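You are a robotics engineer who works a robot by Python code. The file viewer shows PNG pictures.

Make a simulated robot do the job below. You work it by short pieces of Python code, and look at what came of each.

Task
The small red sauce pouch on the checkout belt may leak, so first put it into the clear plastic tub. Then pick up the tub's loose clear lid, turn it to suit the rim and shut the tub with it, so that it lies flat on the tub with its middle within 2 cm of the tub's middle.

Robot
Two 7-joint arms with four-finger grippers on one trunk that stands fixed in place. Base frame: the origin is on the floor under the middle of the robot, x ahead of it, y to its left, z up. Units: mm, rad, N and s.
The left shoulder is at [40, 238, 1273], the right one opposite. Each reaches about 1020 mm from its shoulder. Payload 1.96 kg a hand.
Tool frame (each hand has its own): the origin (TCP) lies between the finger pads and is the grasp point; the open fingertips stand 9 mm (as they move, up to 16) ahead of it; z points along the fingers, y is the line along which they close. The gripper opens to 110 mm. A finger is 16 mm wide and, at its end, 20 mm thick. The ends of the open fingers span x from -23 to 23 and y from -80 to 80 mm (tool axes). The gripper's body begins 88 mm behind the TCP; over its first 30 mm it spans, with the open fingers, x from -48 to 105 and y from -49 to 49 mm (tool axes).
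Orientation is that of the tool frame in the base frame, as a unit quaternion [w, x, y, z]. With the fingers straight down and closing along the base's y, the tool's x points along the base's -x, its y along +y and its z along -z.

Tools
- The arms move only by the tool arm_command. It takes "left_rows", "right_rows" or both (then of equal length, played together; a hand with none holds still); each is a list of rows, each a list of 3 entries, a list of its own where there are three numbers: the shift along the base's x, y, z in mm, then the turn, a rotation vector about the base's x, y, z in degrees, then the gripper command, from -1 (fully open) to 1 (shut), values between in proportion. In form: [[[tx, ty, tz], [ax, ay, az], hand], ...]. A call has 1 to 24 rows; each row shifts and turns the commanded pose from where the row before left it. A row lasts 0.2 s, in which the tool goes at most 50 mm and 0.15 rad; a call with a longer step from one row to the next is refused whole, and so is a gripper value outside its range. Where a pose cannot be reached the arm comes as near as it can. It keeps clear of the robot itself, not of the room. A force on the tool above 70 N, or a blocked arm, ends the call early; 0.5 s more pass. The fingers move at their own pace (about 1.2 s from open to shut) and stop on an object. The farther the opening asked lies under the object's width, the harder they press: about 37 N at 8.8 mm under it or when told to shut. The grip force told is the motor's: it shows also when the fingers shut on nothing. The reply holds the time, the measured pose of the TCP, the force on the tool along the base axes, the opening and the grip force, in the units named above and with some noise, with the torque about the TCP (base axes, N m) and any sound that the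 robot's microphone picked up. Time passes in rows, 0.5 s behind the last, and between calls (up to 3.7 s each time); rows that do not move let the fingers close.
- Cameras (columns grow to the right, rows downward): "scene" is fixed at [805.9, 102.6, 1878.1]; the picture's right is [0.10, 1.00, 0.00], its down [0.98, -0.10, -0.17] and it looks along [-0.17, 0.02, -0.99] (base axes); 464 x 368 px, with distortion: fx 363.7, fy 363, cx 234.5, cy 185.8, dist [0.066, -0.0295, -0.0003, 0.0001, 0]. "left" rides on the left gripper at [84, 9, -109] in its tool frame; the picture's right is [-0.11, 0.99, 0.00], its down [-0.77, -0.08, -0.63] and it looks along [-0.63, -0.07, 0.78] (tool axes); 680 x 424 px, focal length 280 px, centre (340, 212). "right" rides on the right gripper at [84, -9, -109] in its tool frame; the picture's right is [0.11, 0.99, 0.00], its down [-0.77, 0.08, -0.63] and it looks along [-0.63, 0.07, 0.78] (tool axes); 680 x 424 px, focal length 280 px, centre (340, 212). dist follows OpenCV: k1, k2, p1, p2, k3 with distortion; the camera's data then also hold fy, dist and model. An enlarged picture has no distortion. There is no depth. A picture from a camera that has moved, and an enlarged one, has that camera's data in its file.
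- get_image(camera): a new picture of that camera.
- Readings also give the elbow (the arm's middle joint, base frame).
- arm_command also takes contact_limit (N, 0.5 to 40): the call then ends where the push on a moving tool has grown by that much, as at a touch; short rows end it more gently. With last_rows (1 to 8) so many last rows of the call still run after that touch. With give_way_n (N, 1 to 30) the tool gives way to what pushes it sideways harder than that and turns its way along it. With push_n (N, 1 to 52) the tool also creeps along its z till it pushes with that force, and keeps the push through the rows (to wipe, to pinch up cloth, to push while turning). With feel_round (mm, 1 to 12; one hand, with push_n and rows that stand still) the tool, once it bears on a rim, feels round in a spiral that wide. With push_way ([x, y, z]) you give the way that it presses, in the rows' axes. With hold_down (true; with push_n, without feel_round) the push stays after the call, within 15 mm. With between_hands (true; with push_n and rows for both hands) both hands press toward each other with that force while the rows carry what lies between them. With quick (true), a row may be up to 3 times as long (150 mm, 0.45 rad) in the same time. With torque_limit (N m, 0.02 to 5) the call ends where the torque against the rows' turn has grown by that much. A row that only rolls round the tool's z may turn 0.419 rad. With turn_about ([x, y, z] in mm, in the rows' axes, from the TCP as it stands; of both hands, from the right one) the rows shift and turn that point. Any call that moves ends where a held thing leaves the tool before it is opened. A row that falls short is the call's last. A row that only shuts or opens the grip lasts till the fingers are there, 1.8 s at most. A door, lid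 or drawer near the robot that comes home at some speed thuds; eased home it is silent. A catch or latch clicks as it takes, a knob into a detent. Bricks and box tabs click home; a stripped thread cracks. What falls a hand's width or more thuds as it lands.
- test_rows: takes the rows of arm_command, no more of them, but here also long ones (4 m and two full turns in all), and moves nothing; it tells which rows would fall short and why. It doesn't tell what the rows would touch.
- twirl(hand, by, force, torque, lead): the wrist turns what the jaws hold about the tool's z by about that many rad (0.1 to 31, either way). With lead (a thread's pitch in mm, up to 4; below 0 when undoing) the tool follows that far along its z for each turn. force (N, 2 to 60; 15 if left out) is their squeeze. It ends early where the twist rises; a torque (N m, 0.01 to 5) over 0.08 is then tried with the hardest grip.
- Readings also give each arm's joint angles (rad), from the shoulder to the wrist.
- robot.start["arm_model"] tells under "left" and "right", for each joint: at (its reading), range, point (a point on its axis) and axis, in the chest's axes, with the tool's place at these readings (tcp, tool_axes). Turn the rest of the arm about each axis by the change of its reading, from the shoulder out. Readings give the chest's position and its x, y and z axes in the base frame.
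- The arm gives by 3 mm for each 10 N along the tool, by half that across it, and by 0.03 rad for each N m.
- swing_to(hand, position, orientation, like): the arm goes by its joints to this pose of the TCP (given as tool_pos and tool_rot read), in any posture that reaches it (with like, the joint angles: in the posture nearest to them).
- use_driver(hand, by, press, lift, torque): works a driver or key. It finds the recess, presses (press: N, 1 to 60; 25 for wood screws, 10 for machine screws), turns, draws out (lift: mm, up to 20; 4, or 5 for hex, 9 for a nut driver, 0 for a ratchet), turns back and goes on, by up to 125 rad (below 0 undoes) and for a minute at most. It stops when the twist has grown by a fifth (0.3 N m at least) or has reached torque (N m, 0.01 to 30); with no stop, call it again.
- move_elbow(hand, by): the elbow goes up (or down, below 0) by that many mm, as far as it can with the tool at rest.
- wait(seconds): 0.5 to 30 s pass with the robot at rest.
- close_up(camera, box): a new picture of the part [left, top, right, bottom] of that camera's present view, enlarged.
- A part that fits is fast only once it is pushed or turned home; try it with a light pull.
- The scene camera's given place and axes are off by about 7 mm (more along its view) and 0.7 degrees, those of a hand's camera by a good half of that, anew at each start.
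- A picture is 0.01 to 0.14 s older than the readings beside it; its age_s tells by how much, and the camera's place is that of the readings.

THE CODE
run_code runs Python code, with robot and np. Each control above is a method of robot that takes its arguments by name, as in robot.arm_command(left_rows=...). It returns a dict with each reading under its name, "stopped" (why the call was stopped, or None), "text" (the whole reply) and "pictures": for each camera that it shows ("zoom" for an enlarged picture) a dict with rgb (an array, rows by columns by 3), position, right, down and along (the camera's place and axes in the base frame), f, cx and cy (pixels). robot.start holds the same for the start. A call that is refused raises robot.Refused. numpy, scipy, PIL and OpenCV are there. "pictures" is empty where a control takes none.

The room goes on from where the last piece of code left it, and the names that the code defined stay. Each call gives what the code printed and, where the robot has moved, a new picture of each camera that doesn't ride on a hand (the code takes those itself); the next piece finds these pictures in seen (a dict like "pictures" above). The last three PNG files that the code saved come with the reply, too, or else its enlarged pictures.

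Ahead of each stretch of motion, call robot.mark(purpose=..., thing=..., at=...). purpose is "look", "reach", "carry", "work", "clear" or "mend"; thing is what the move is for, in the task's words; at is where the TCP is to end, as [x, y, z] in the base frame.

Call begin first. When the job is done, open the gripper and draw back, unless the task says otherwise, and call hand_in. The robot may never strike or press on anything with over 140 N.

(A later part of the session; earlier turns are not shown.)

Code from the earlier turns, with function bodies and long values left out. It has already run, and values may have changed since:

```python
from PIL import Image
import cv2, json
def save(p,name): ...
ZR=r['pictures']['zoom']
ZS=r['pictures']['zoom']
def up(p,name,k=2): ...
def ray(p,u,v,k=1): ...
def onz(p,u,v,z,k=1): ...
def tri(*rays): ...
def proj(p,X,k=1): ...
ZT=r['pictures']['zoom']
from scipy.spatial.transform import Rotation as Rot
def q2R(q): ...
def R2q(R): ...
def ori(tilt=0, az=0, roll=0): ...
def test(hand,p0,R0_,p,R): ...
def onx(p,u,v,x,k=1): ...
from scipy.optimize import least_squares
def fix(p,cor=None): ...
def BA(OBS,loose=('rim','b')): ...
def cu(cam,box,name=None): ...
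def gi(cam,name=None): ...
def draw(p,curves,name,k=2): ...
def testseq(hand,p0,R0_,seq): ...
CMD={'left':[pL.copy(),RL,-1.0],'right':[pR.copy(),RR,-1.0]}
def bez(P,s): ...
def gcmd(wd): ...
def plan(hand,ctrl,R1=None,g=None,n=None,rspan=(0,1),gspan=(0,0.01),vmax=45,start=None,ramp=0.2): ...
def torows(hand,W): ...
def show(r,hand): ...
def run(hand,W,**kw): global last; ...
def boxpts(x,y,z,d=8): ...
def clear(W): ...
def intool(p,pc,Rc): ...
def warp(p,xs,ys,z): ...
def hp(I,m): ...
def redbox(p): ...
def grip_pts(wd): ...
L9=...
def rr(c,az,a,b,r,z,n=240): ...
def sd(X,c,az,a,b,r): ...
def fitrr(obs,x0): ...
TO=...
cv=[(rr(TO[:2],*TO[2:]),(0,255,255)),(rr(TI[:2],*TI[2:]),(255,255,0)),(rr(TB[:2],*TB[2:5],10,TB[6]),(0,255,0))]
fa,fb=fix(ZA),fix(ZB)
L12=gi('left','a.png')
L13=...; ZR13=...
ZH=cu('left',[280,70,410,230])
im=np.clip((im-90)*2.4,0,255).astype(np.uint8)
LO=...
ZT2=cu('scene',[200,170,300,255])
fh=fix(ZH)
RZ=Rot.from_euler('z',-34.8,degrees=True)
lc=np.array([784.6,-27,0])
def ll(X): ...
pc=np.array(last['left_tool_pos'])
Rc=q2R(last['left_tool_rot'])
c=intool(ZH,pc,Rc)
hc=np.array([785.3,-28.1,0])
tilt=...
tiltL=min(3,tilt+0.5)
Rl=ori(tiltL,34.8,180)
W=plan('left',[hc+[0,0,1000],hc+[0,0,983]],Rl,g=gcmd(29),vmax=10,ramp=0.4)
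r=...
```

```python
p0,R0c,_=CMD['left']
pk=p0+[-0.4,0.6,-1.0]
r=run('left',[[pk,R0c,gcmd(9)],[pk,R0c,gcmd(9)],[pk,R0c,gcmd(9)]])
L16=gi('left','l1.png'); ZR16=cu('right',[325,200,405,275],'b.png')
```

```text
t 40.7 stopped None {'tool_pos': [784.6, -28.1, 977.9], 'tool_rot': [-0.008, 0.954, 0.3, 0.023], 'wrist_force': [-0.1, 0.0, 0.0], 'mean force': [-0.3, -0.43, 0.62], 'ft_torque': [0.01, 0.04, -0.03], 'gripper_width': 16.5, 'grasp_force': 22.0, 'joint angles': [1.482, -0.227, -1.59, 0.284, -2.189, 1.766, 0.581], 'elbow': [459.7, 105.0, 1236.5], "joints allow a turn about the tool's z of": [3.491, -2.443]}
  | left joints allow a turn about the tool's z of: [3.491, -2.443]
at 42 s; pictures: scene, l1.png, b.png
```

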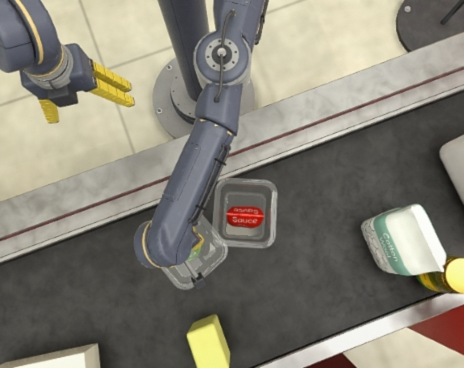

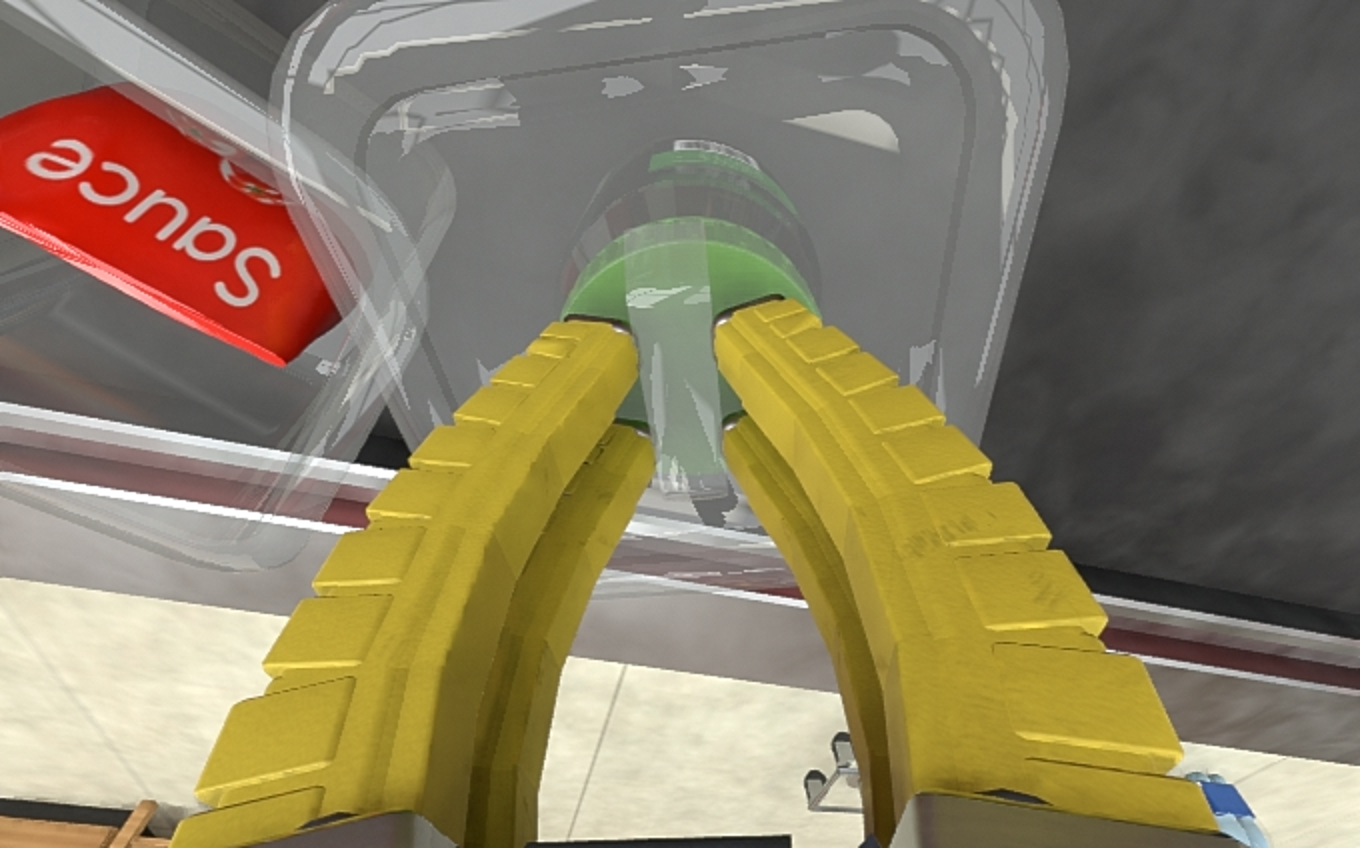

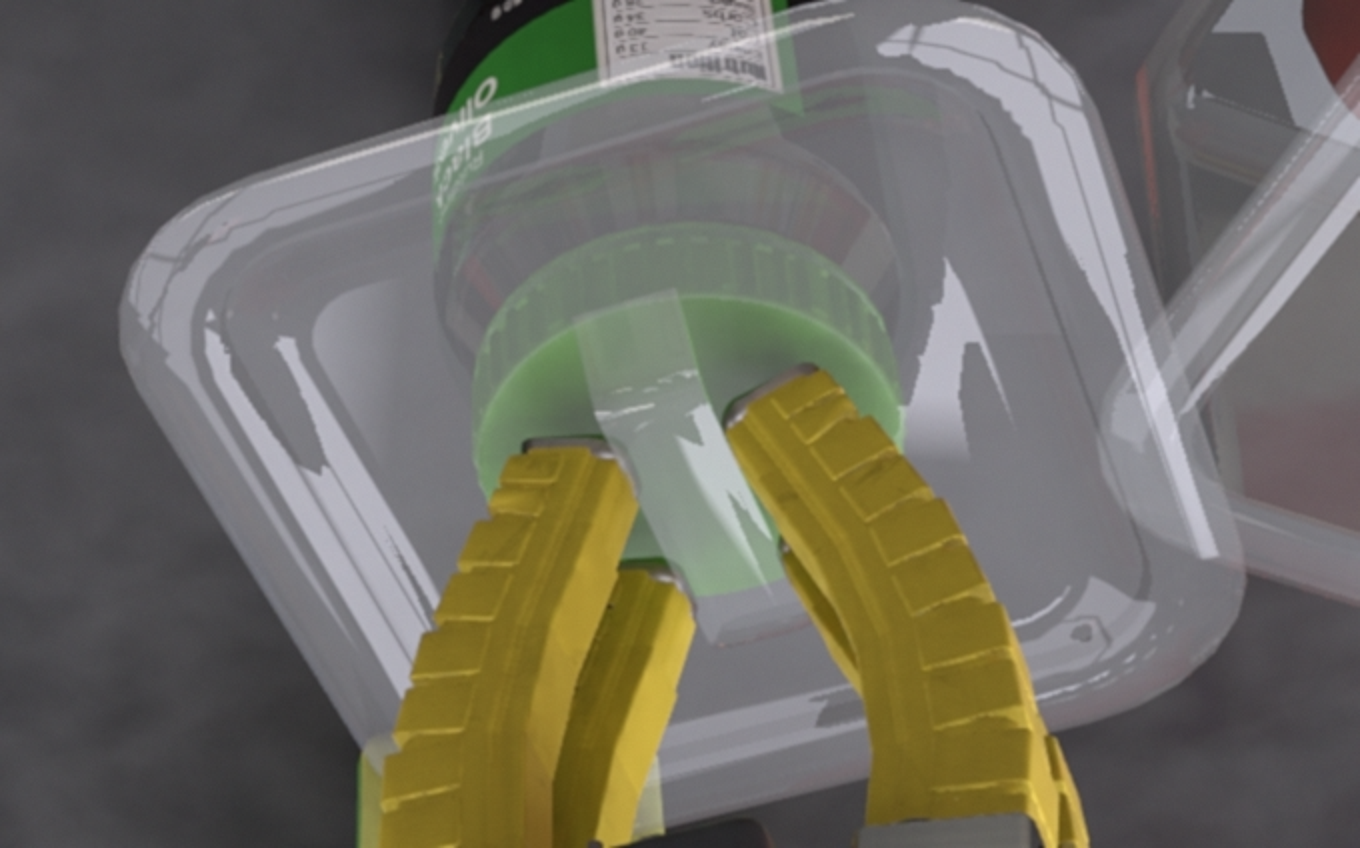

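```python
robot.mark(purpose='carry',thing="tub's loose clear lid",at=[713.5,128.4,974])
W=plan('left',[pk+[-1.5,2,30]],vmax=12,ramp=0.4)
r=run('left',W)
L17=gi('left','l1.png'); ZR17=cu('right',[310,200,420,300],'b.png')
```

```text
t 43.4 stopped None {'tool_pos': [782.3, -25.2, 1007.4], 'tool_rot': [-0.008, 0.954, 0.3, 0.023], 'wrist_force': [0.7, -0.1, -1.6], 'ft_torque': [-0.02, 0.01, 0.01], 'gripper_width': 16.0, 'grasp_force': 23.8, 'joint angles': [1.524, -0.175, -1.599, 0.403, -2.187, 1.815, 0.621], 'elbow': [468.6, 129.7, 1252.5], "joints allow a turn about the tool's z of": [3.665, -2.443]}
  | left joints allow a turn about the tool's z of: [3.665, -2.443]
at 44 s; pictures: scene, l1.png, b.png
```

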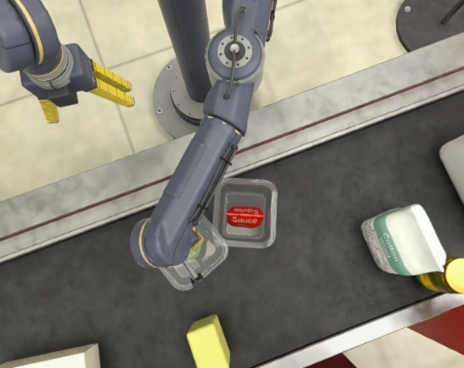

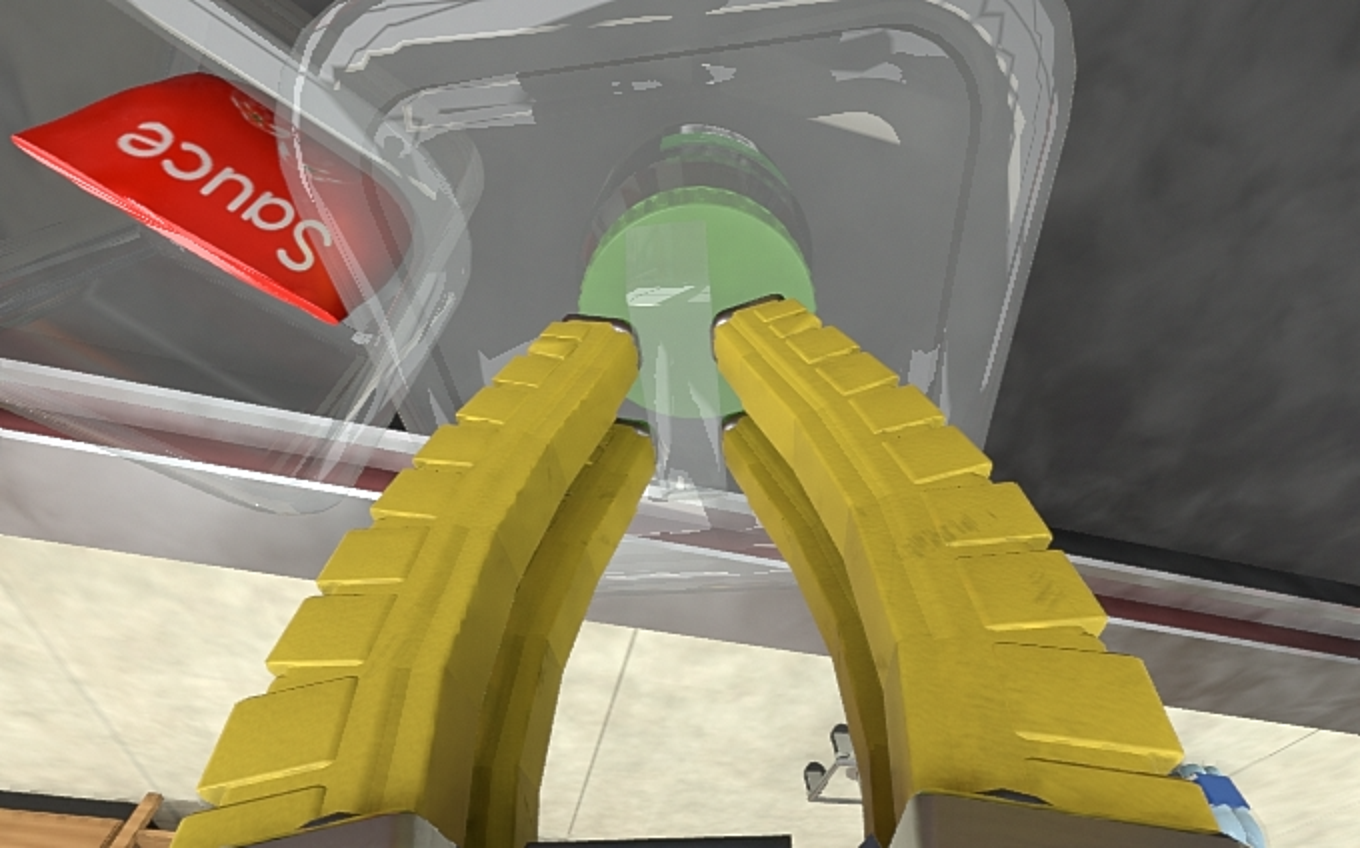

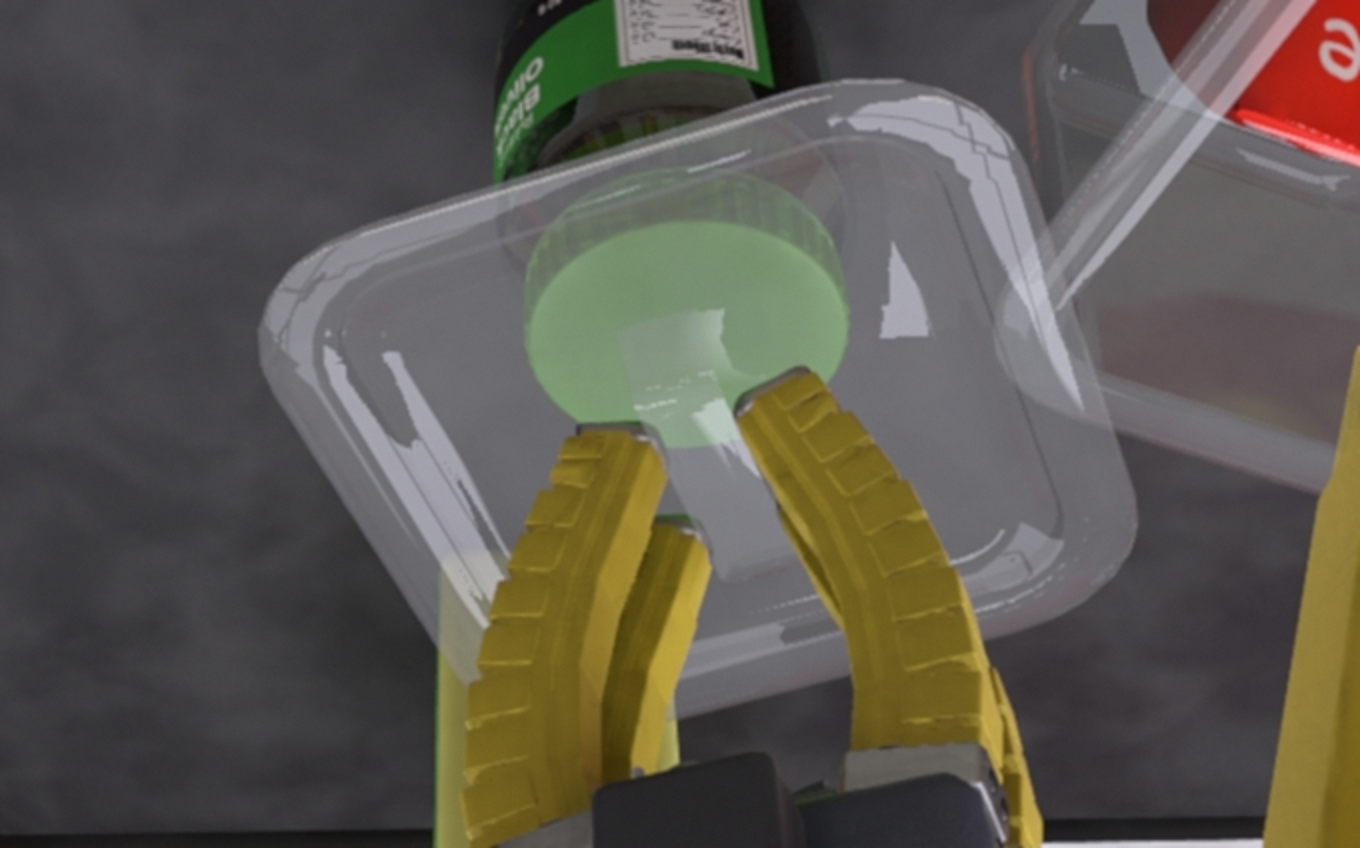

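```python
def fit6(obs,x0,dims=None):
    dims=LO[3:6] if dims is None else dims
    O,D=map(np.array,zip(*[ray(fix(p),u,v,2) for p,l in obs for u,v in l]))
    def res(x):
        R=Rot.from_euler('ZYX',x[3:],degrees=True).inv();o=R.apply(O-x[:3]);d=R.apply(D)
        return sd(o-d*(o[:,2]/d[:,2])[:,None],[0,0],0,*dims)
    s=least_squares(res,x0); print(s.x.round(1),'rms',np.sqrt(np.mean(s.fun**2)).round(2)); return s.x
x16=fit6([(L16,[(1068,70),(1040,200),(1000,370),(273,100),(300,30),(310,230),(400,420),(620,597),(760,584)]),(ZR16,[(250,178),(440,118),(1098,125),(1200,405),(1245,585),(1100,722),(800,785),(350,735),(140,385),(120,315),(1030,38),(1205,668),(165,228)])],[784,-27,964,35,0,0])
x17=fit6([(L17,[(1075,70),(1046,200),(1004,370),(277,100),(305,30),(313,230),(403,420),(620,596),(760,586)]),(ZR17,[(350,232),(490,186),(780,93),(1030,175),(1100,385),(1137,520),(1020,632),(720,709),(430,640),(275,390),(259,340),(980,110),(1105,585),(292,268)])],[784,-27,994,35,0,0])
Rp=ori(3,-8.7,180); pp=np.array([713.3,127.8,990.])
W=plan('left',[[772,0,1016],[716,120,1025],pp],Rp,vmax=26,ramp=0.35,rspan=(0,0.92))
tt=robot.test_rows(left_rows=torows('left',W))['text']; print(len(W),tt)
if 'every' in tt:
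    r=run('left',W)
    L18=gi('left','l1.png'); ZR18=cu('right',[390,175,480,270],'b.png'); ZS18=cu('scene',[200,170,300,255],'c.png')
```

```text
[ 7.854e+02 -2.520e+01  9.629e+02  3.480e+01  4.000e-01  6.000e-01] rms 0.84
[ 7.824e+02 -2.400e+01  9.935e+02  3.500e+01  1.000e-01 -1.500e+00] rms 0.52
10 every row is in reach
t 48.9 stopped None {'tool_pos': [712.1, 128.0, 991.3], 'tool_rot': [0.002, 0.997, -0.074, 0.025], 'wrist_force': [0.1, -0.1, -0.4], 'ft_torque': [-0.01, 0.05, 0.01], 'gripper_width': 16.0, 'grasp_force': 24.0, 'joint angles': [1.534, 0.387, -1.656, 1.279, -2.135, 1.716, 0.223], 'elbow': [462.9, 375.4, 1252.4], "joints allow a turn about the tool's z of": [3.316, -3.142]}
  | left joints allow a turn about the tool's z of: [3.316, -3.142]
at 51 s; pictures: scene, l1.png, b.png, c.png
```

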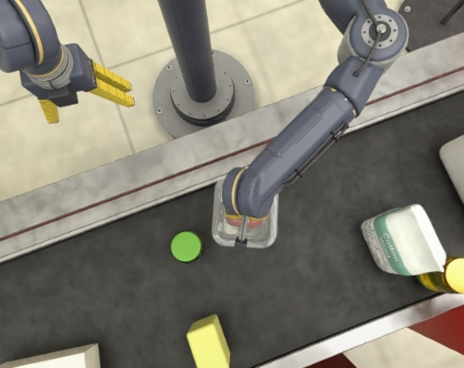

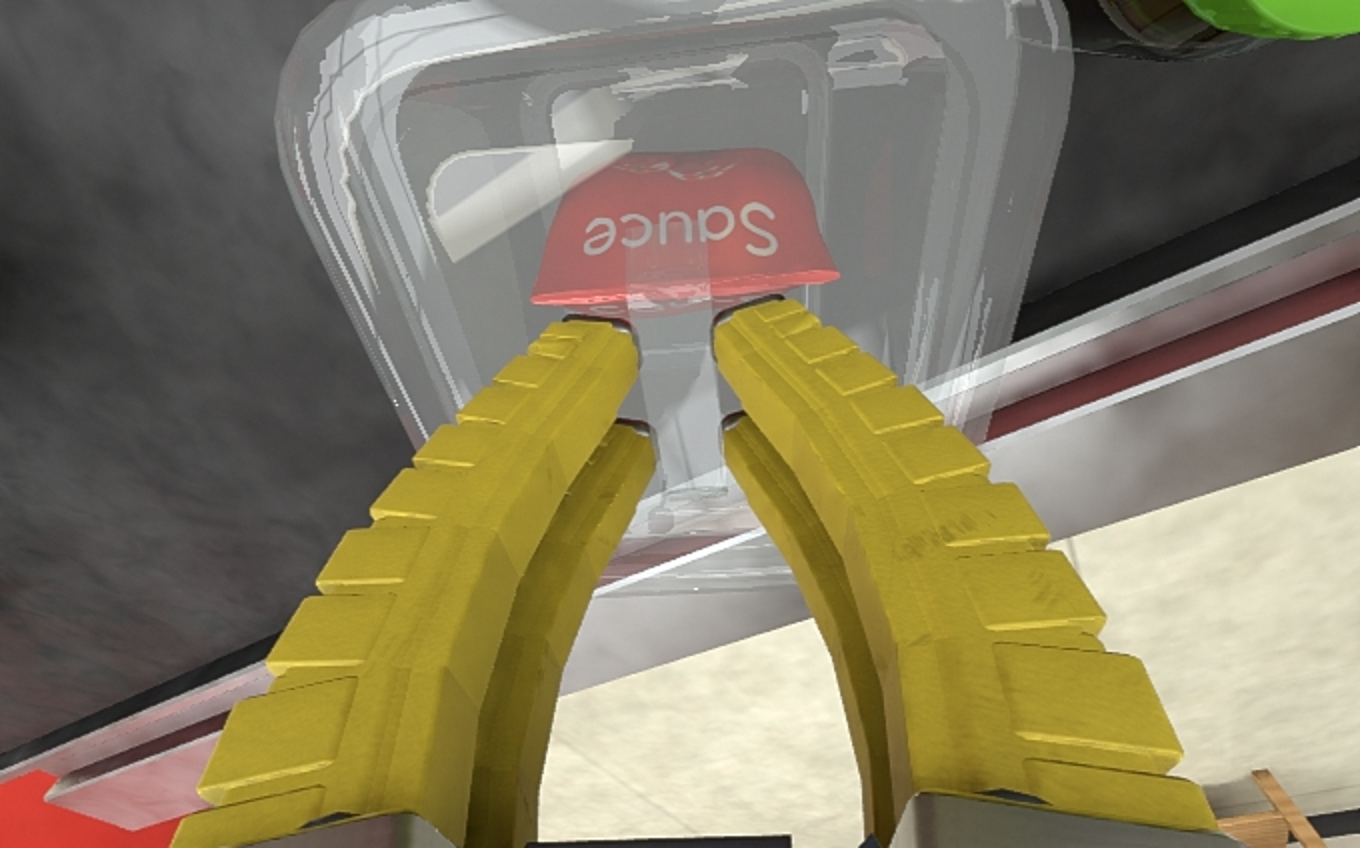

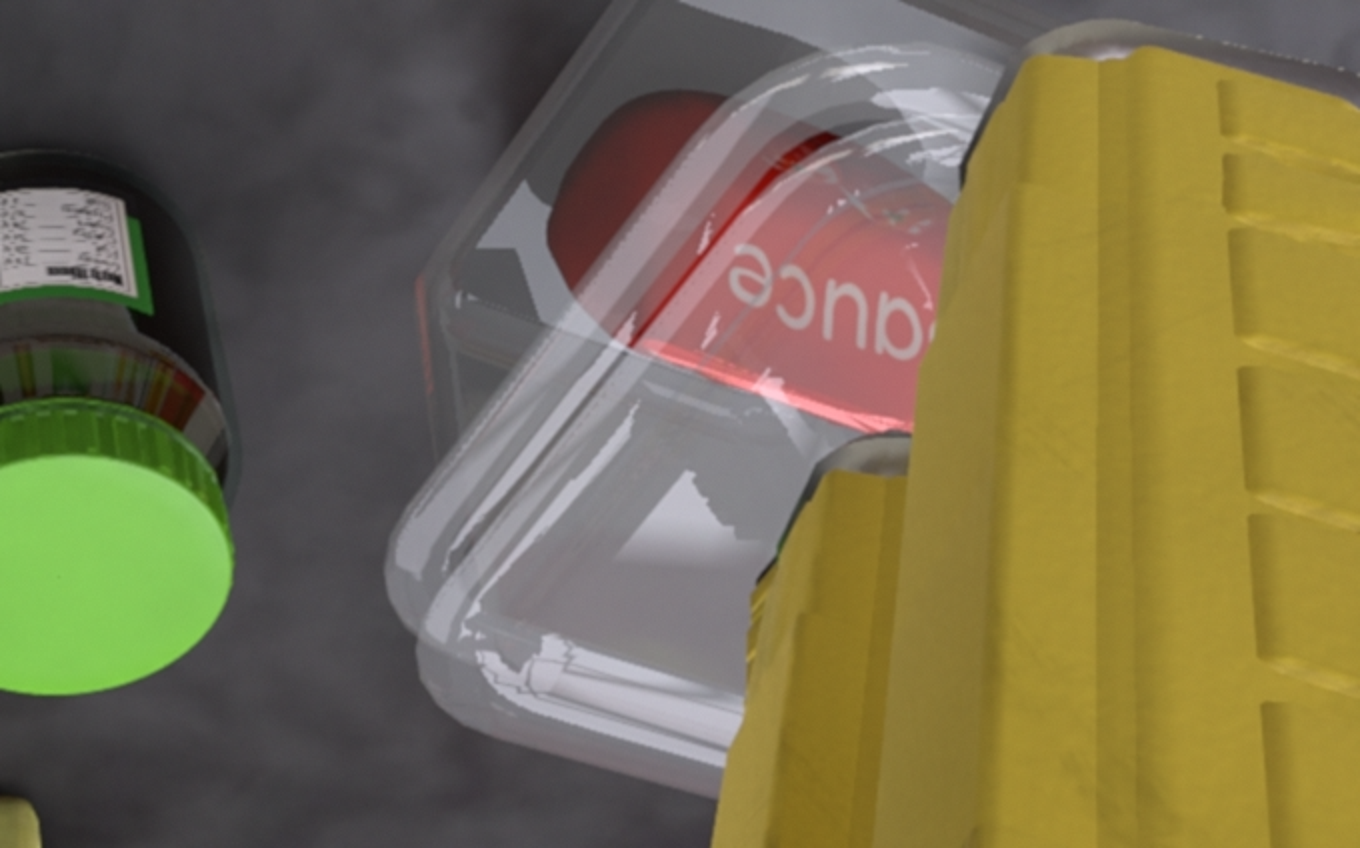

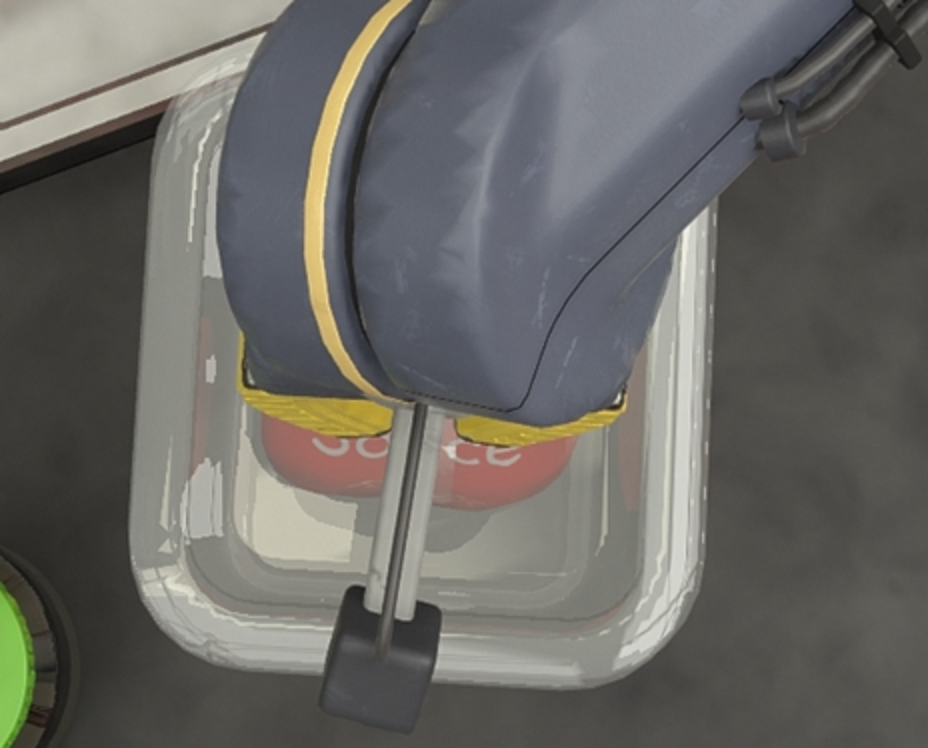

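```python
np.set_printoptions(suppress=True)
x18=fit6([(L18,[(1074,70),(1046,200),(1004,370),(276,110),(304,30),(307,230),(402,420),(620,597),(760,590)]),(ZS18,[(152,150),(140,350),(129,530),(718,210),(712,380),(705,550),(180,88)]),(ZR18,[(416,655),(450,717),(520,746),(700,795)])],[712,129,977,-8.7,0,0])
print('tub',TO.round(1))
x0=fit6([(ZT,[(290,68),(600,87),(706,210),(692,580),(570,687),(280,672),(134,500),(155,190),(675,122),(657,660),(192,98)]),
 (L9,[(400,37),(600,9),(290,80),(263,160),(285,240),(350,360),(915,35),(929,100),(903,290)]),(ZR18,[(385,575),(430,475),(560,315),(700,125),(790,62)])],[713,128,953,-8.7,0,0])
```

```text
[712.  129.4 977.4  -8.7  -0.   -1.2] rms 0.45
tub [713.4 128.6  -8.7  88.1  80.2  35.3 953. ]
[713.9 128.5 953.6  -8.6   1.2   1.5] rms 0.71
at 51 s; pictures: none, as the robot has not moved
```

```python
ax=np.array([np.cos(np.radians(-8.7)),np.sin(np.radians(-8.7)),0])
Rp2=Rot.from_rotvec(ax*1.2,degrees=True)*Rp
robot.mark(purpose='carry',thing="tub's loose clear lid",at=[714,126.8,970])
zs=[987,984,981.5,979.5,977.5]+list(np.arange(976,963,-1.3))
r=run('left',[[np.array([714.2,126.8,z]),Rp2,gcmd(9)] for z in zs],contact_limit=3)
L19=gi('left','l1.png'); ZR19=cu('right',[390,175,480,270],'b.png'); ZS19=cu('scene',[200,170,300,255],'c.png')
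```

```text
t 53.7 stopped stopped in row 13 (left hand): the force on the tool changed by as much as was asked; the commanded pose now lies on the row's line, as far along as the tool got {'tool_pos': [715.6, 127.5, 971.6], 'tool_rot': [-0.007, 0.996, -0.079, 0.025], 'wrist_force': [0.0, 0.5, 0.8], 'ft_torque': [0.0, -0.02, 0.0], 'gripper_width': 16.5, 'grasp_force': 22.6, 'joint angles': [1.511, 0.374, -1.672, 1.258, -2.149, 1.696, 0.222], 'elbow': [464.0, 368.8, 1243.6], "joints allow a turn about the tool's z of": [3.316, -3.142]}
  | left joints allow a turn about the tool's z of: [3.316, -3.142]
  | stopped in row 13 (left hand): the force on the tool changed by as much as was asked; the commanded pose now lies on the row's line, as far along as the tool got
at 54 s; pictures: scene, l1.png, b.png, c.png
```

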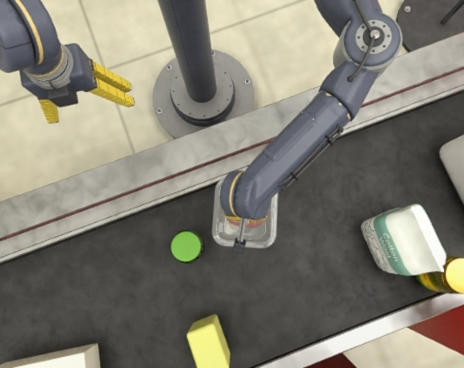

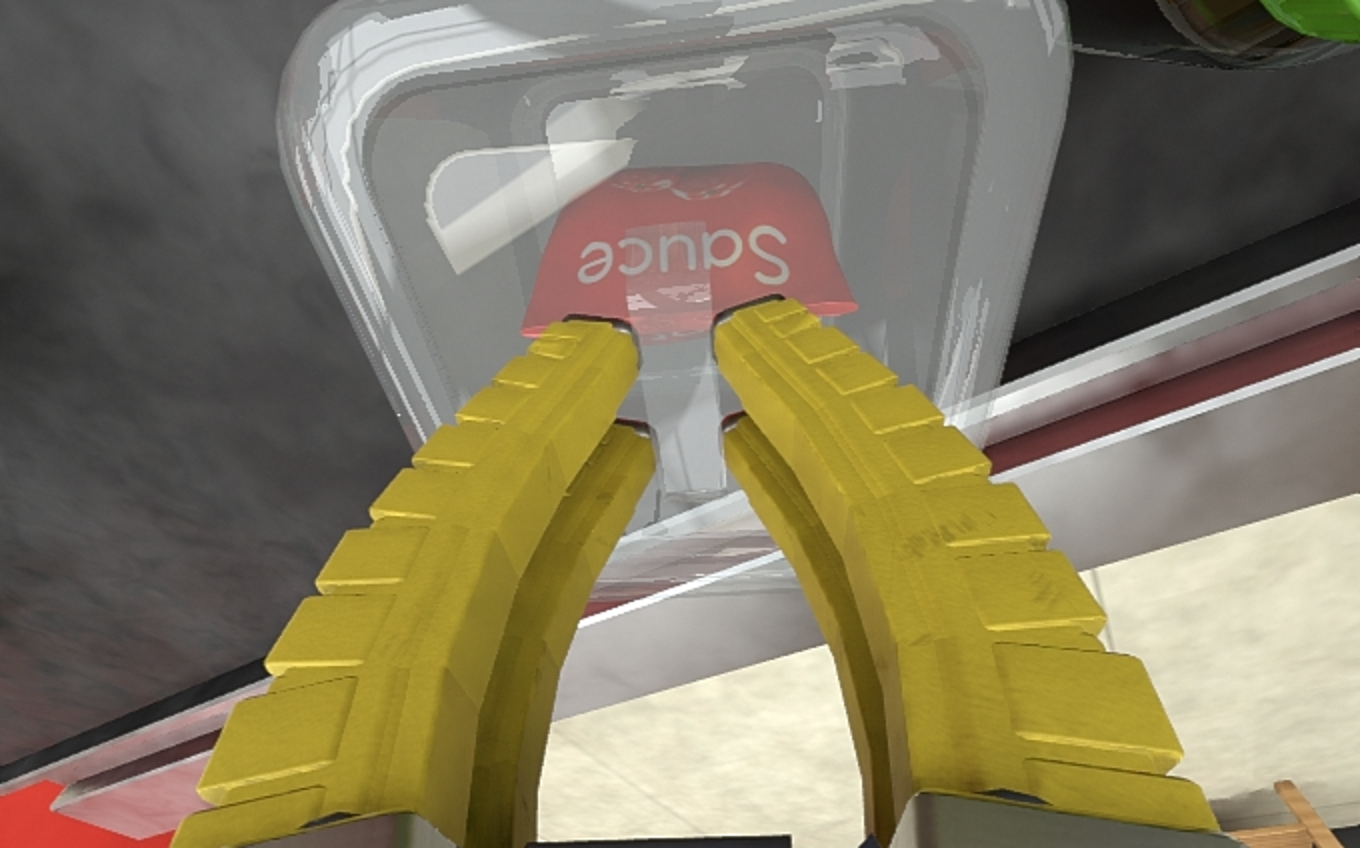

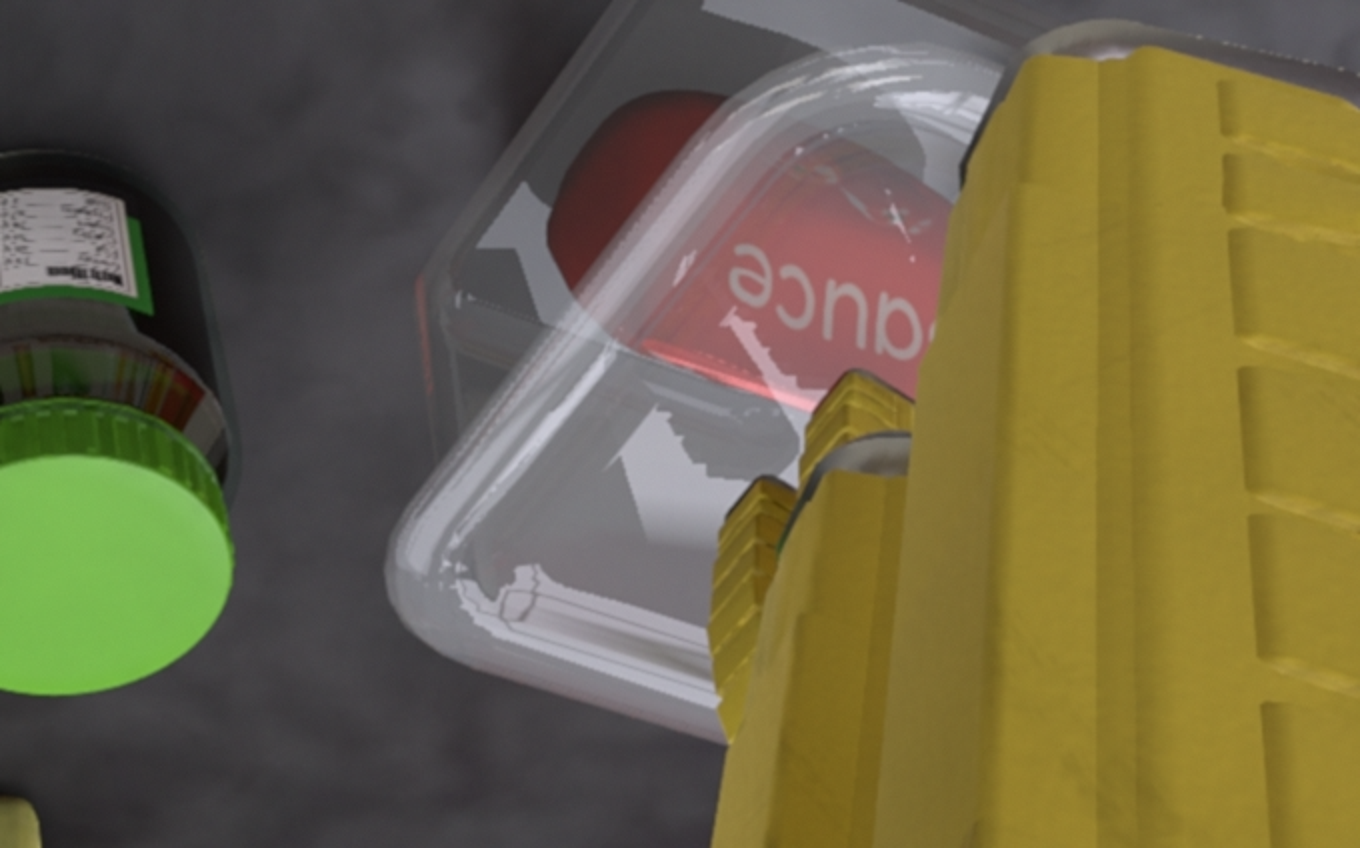

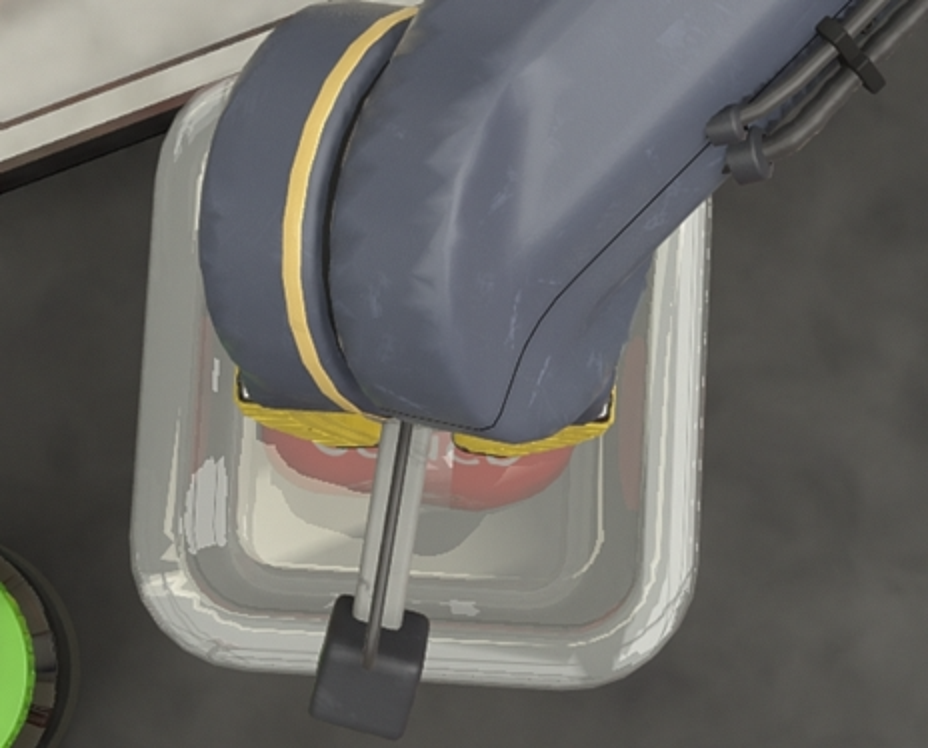

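```python
p0,R0c,_=CMD['left']; pseat=p0.copy()
robot.mark(purpose='work',thing="tub's loose clear lid",at=[float(x) for x in p0-[0,0,3]])
r=run('left',[[p0-[0,0,1.5],R0c,gcmd(9)]]+[[p0-[0,0,3],R0c,gcmd(9)]]*3)
L20=gi('left','l1.png'); ZR20=cu('right',[390,175,480,270],'b.png')
```

```text
t 54.5 stopped None {'tool_pos': [713.7, 128.2, 970.2], 'tool_rot': [-0.007, 0.996, -0.079, 0.025], 'wrist_force': [1.6, 0.4, 3.7], 'mean force': [1.14, 0.12, 3.42], 'ft_torque': [-0.01, 0.02, 0.0], 'gripper_width': 17.5, 'grasp_force': 24.7, 'joint angles': [1.511, 0.372, -1.672, 1.26, -2.149, 1.695, 0.227], 'elbow': [463.1, 369.9, 1242.2], "joints allow a turn about the tool's z of": [3.316, -3.142]}
  | left joints allow a turn about the tool's z of: [3.316, -3.142]
at 55 s; pictures: scene, l1.png, b.png
```

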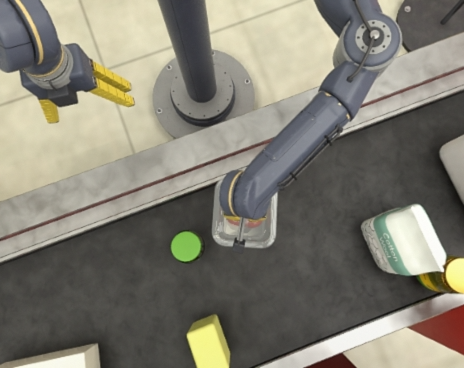

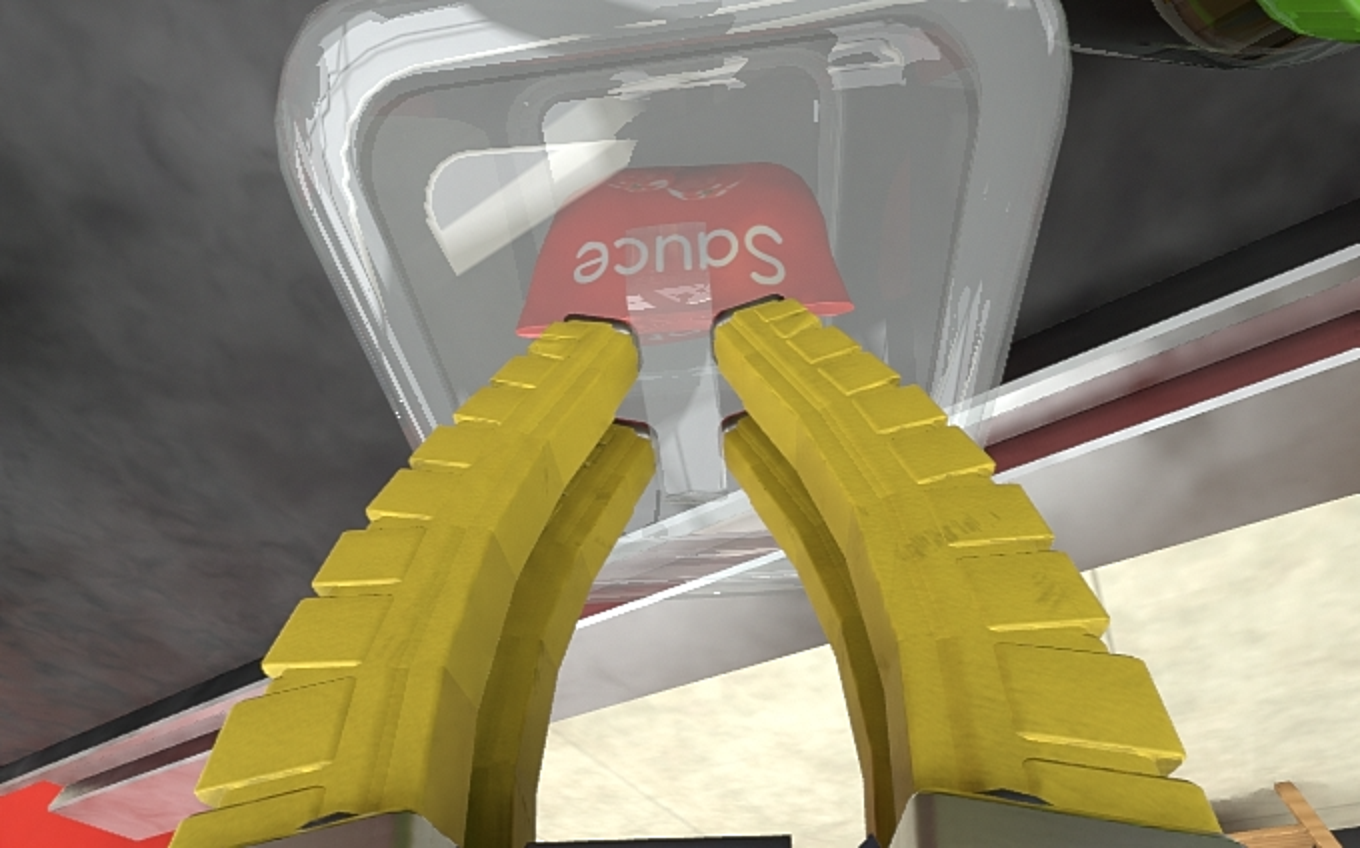

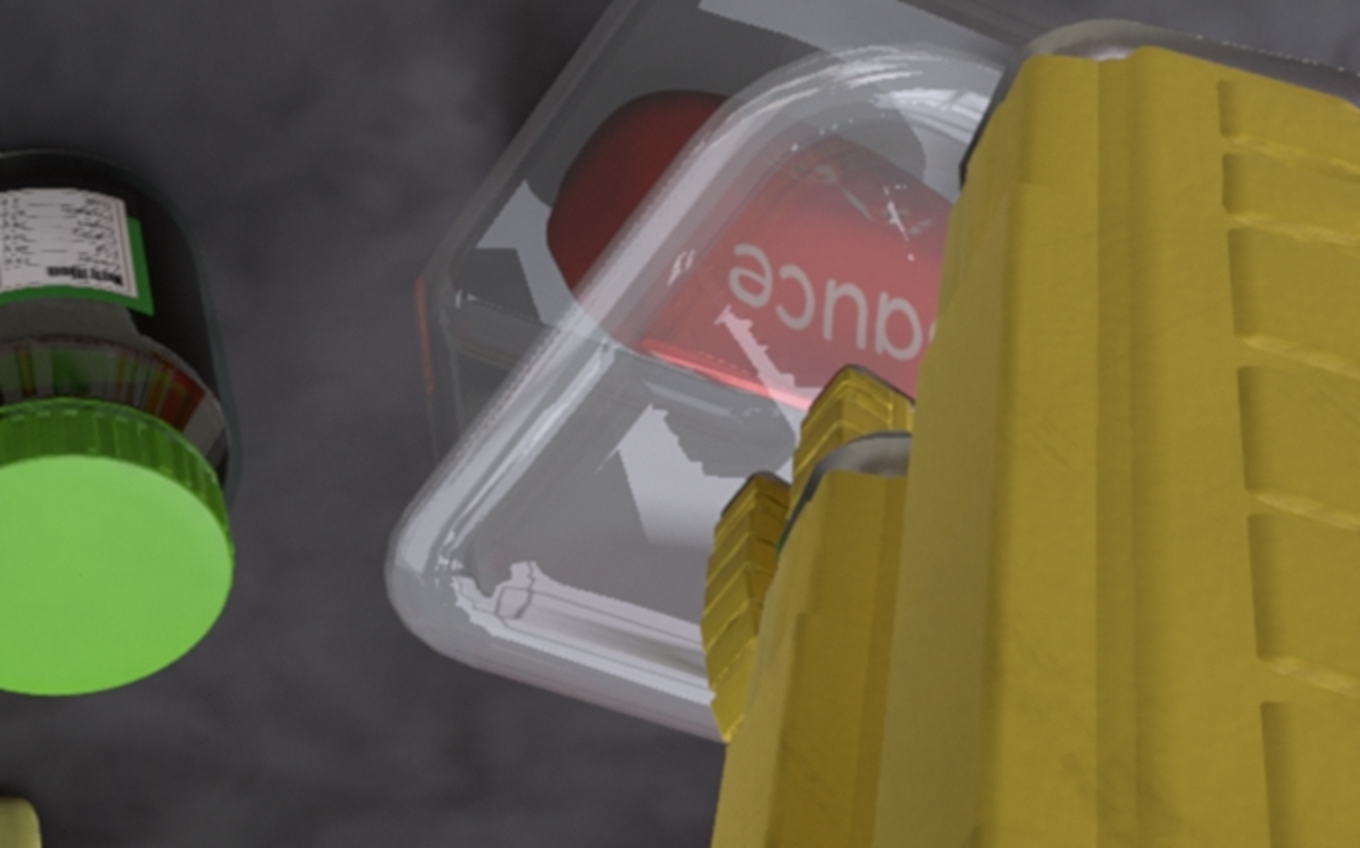

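```python
pend=np.array([590,235,1120.])
robot.mark(purpose='clear',thing="tub's loose clear lid",at=[float(x) for x in pend])
pr=pseat-[0,0,0.7]
W=[[pr,R0c,gcmd(9)],[pr,R0c,gcmd(32)]]
W+=plan('left',[pr+[0,0,90],[690,150,1110],pend],g=-1,gspan=(0.3,0.31),vmax=36,ramp=0.35,start=W[-1])
tt=robot.test_rows(left_rows=torows('left',W))['text']; print(len(W),tt)
if 'every' in tt:
    r=run('left',W)
    ZS21=cu('scene',[200,170,300,255]); ZR21=cu('right',[390,175,480,270],'b.png'); L21=gi('left','l1.png')
    draw(ZS21,[(rr(TO[:2],*TO[2:],n=80),(0,255,255))],'c.png')
```

```text
12 every row is in reach
t 58.1 stopped None {'tool_pos': [588.1, 233.4, 1119.9], 'tool_rot': [-0.007, 0.997, -0.077, 0.027], 'wrist_force': [-0.5, -0.2, -0.5], 'ft_torque': [0.05, -0.04, -0.01], 'gripper_width': 110.2, 'grasp_force': 0.1, 'joint angles': [1.77, 0.749, -1.658, 1.819, -2.082, 1.902, 0.3], 'elbow': [382.6, 512.9, 1341.2], "joints allow a turn about the tool's z of": [3.316, -3.142]}
  | left joints allow a turn about the tool's z of: [3.316, -3.142]
at 59 s; pictures: scene, b.png, l1.png, c.png
```

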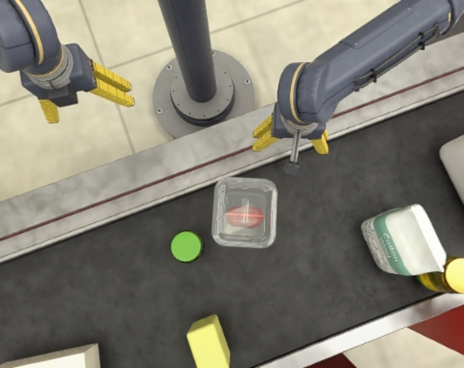

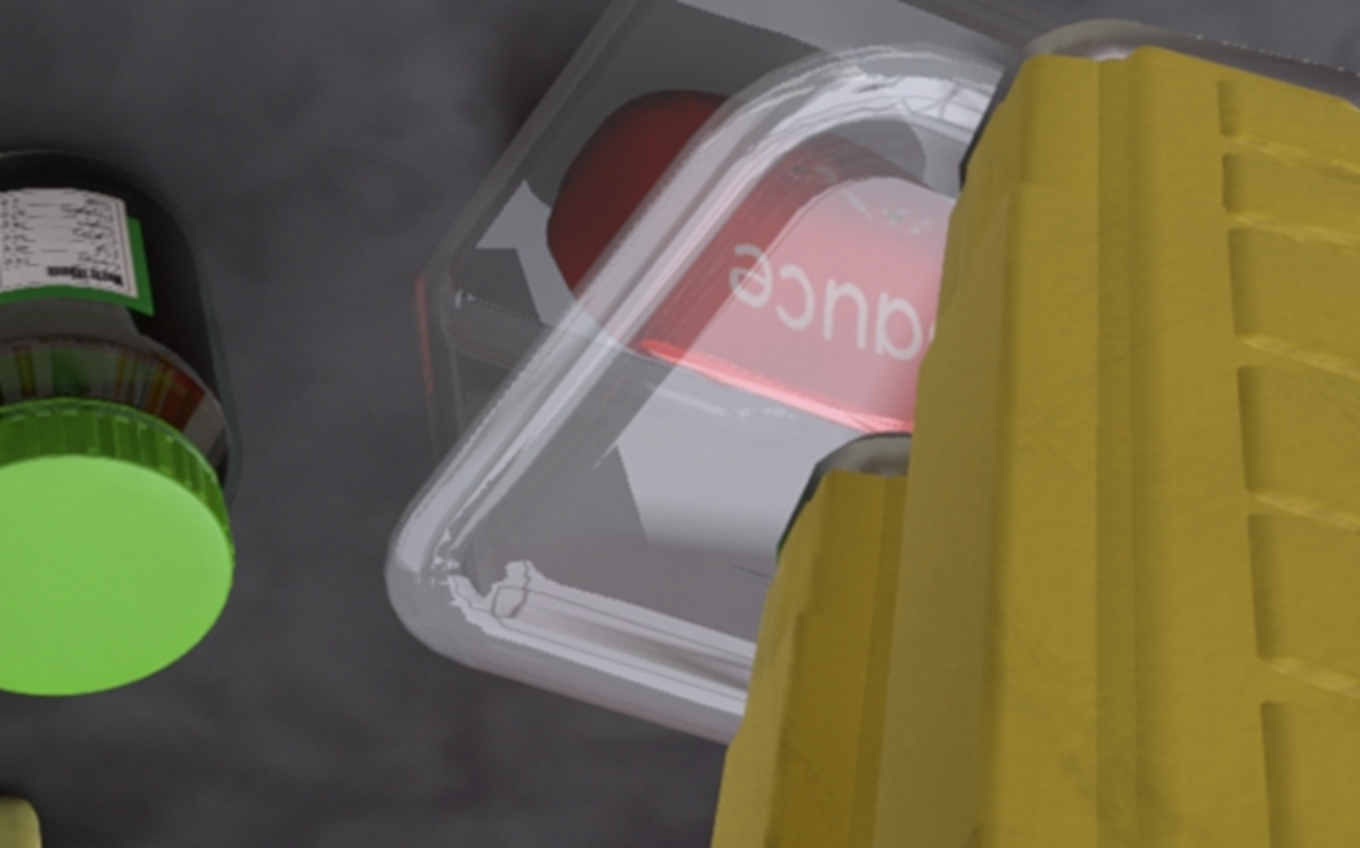

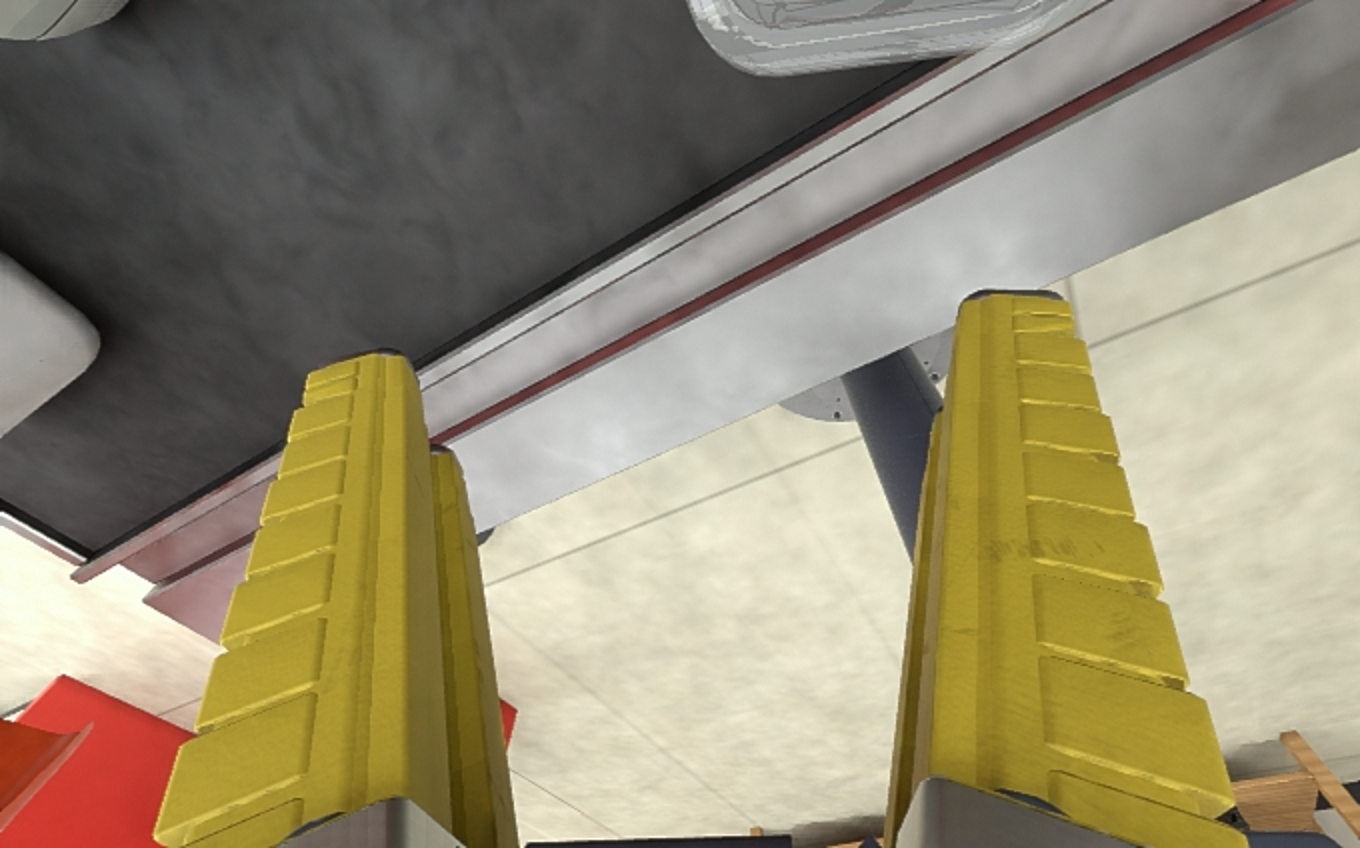

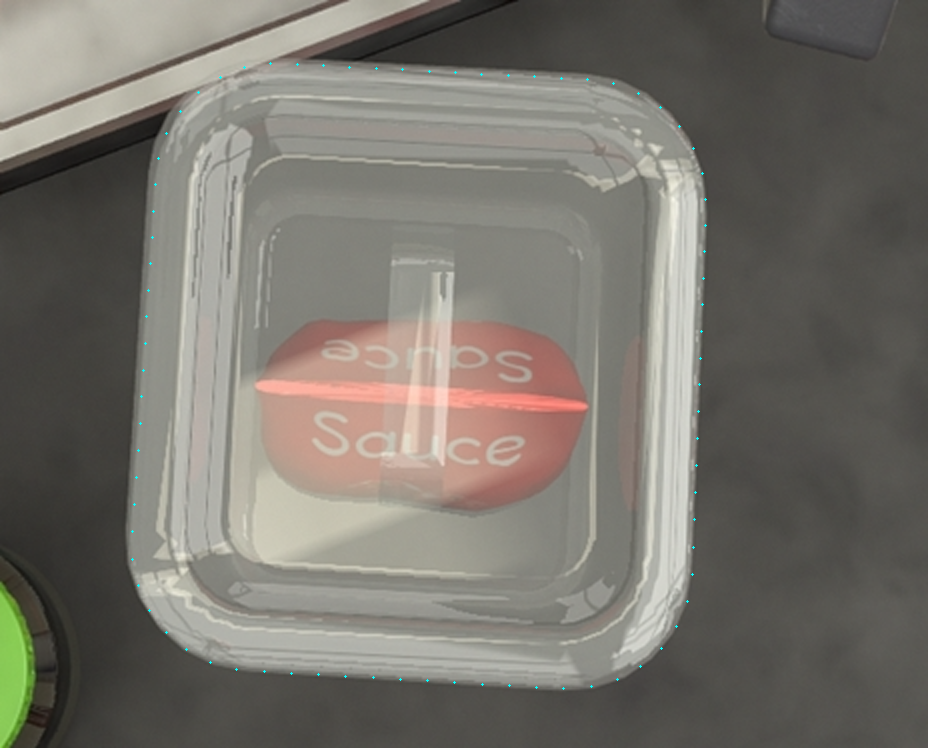

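```python
f=fix(ZS21)
C=np.array([onz(f,u,v,956,2) for u,v in [(394,227),(454,230),(440,507),(379,504)]])
d=(C[2]+C[3]-C[0]-C[1]); print('lid middle',C.mean(0).round(1),'tub middle',TO[:2].round(1),'offset mm',np.linalg.norm(C.mean(0)[:2]-TO[:2]).round(1),'yaw',np.degrees(np.arctan2(d[1],d[0])).round(1),TO[2].round(1))
```

```text
lid middle [712.3 127.5 956. ] tub middle [713.4 128.6] offset mm 1.6 yaw -8.8 -8.7
at 59 s; pictures: none, as the robot has not moved
```

Request:
hand_in()

```text
Handed in.
```

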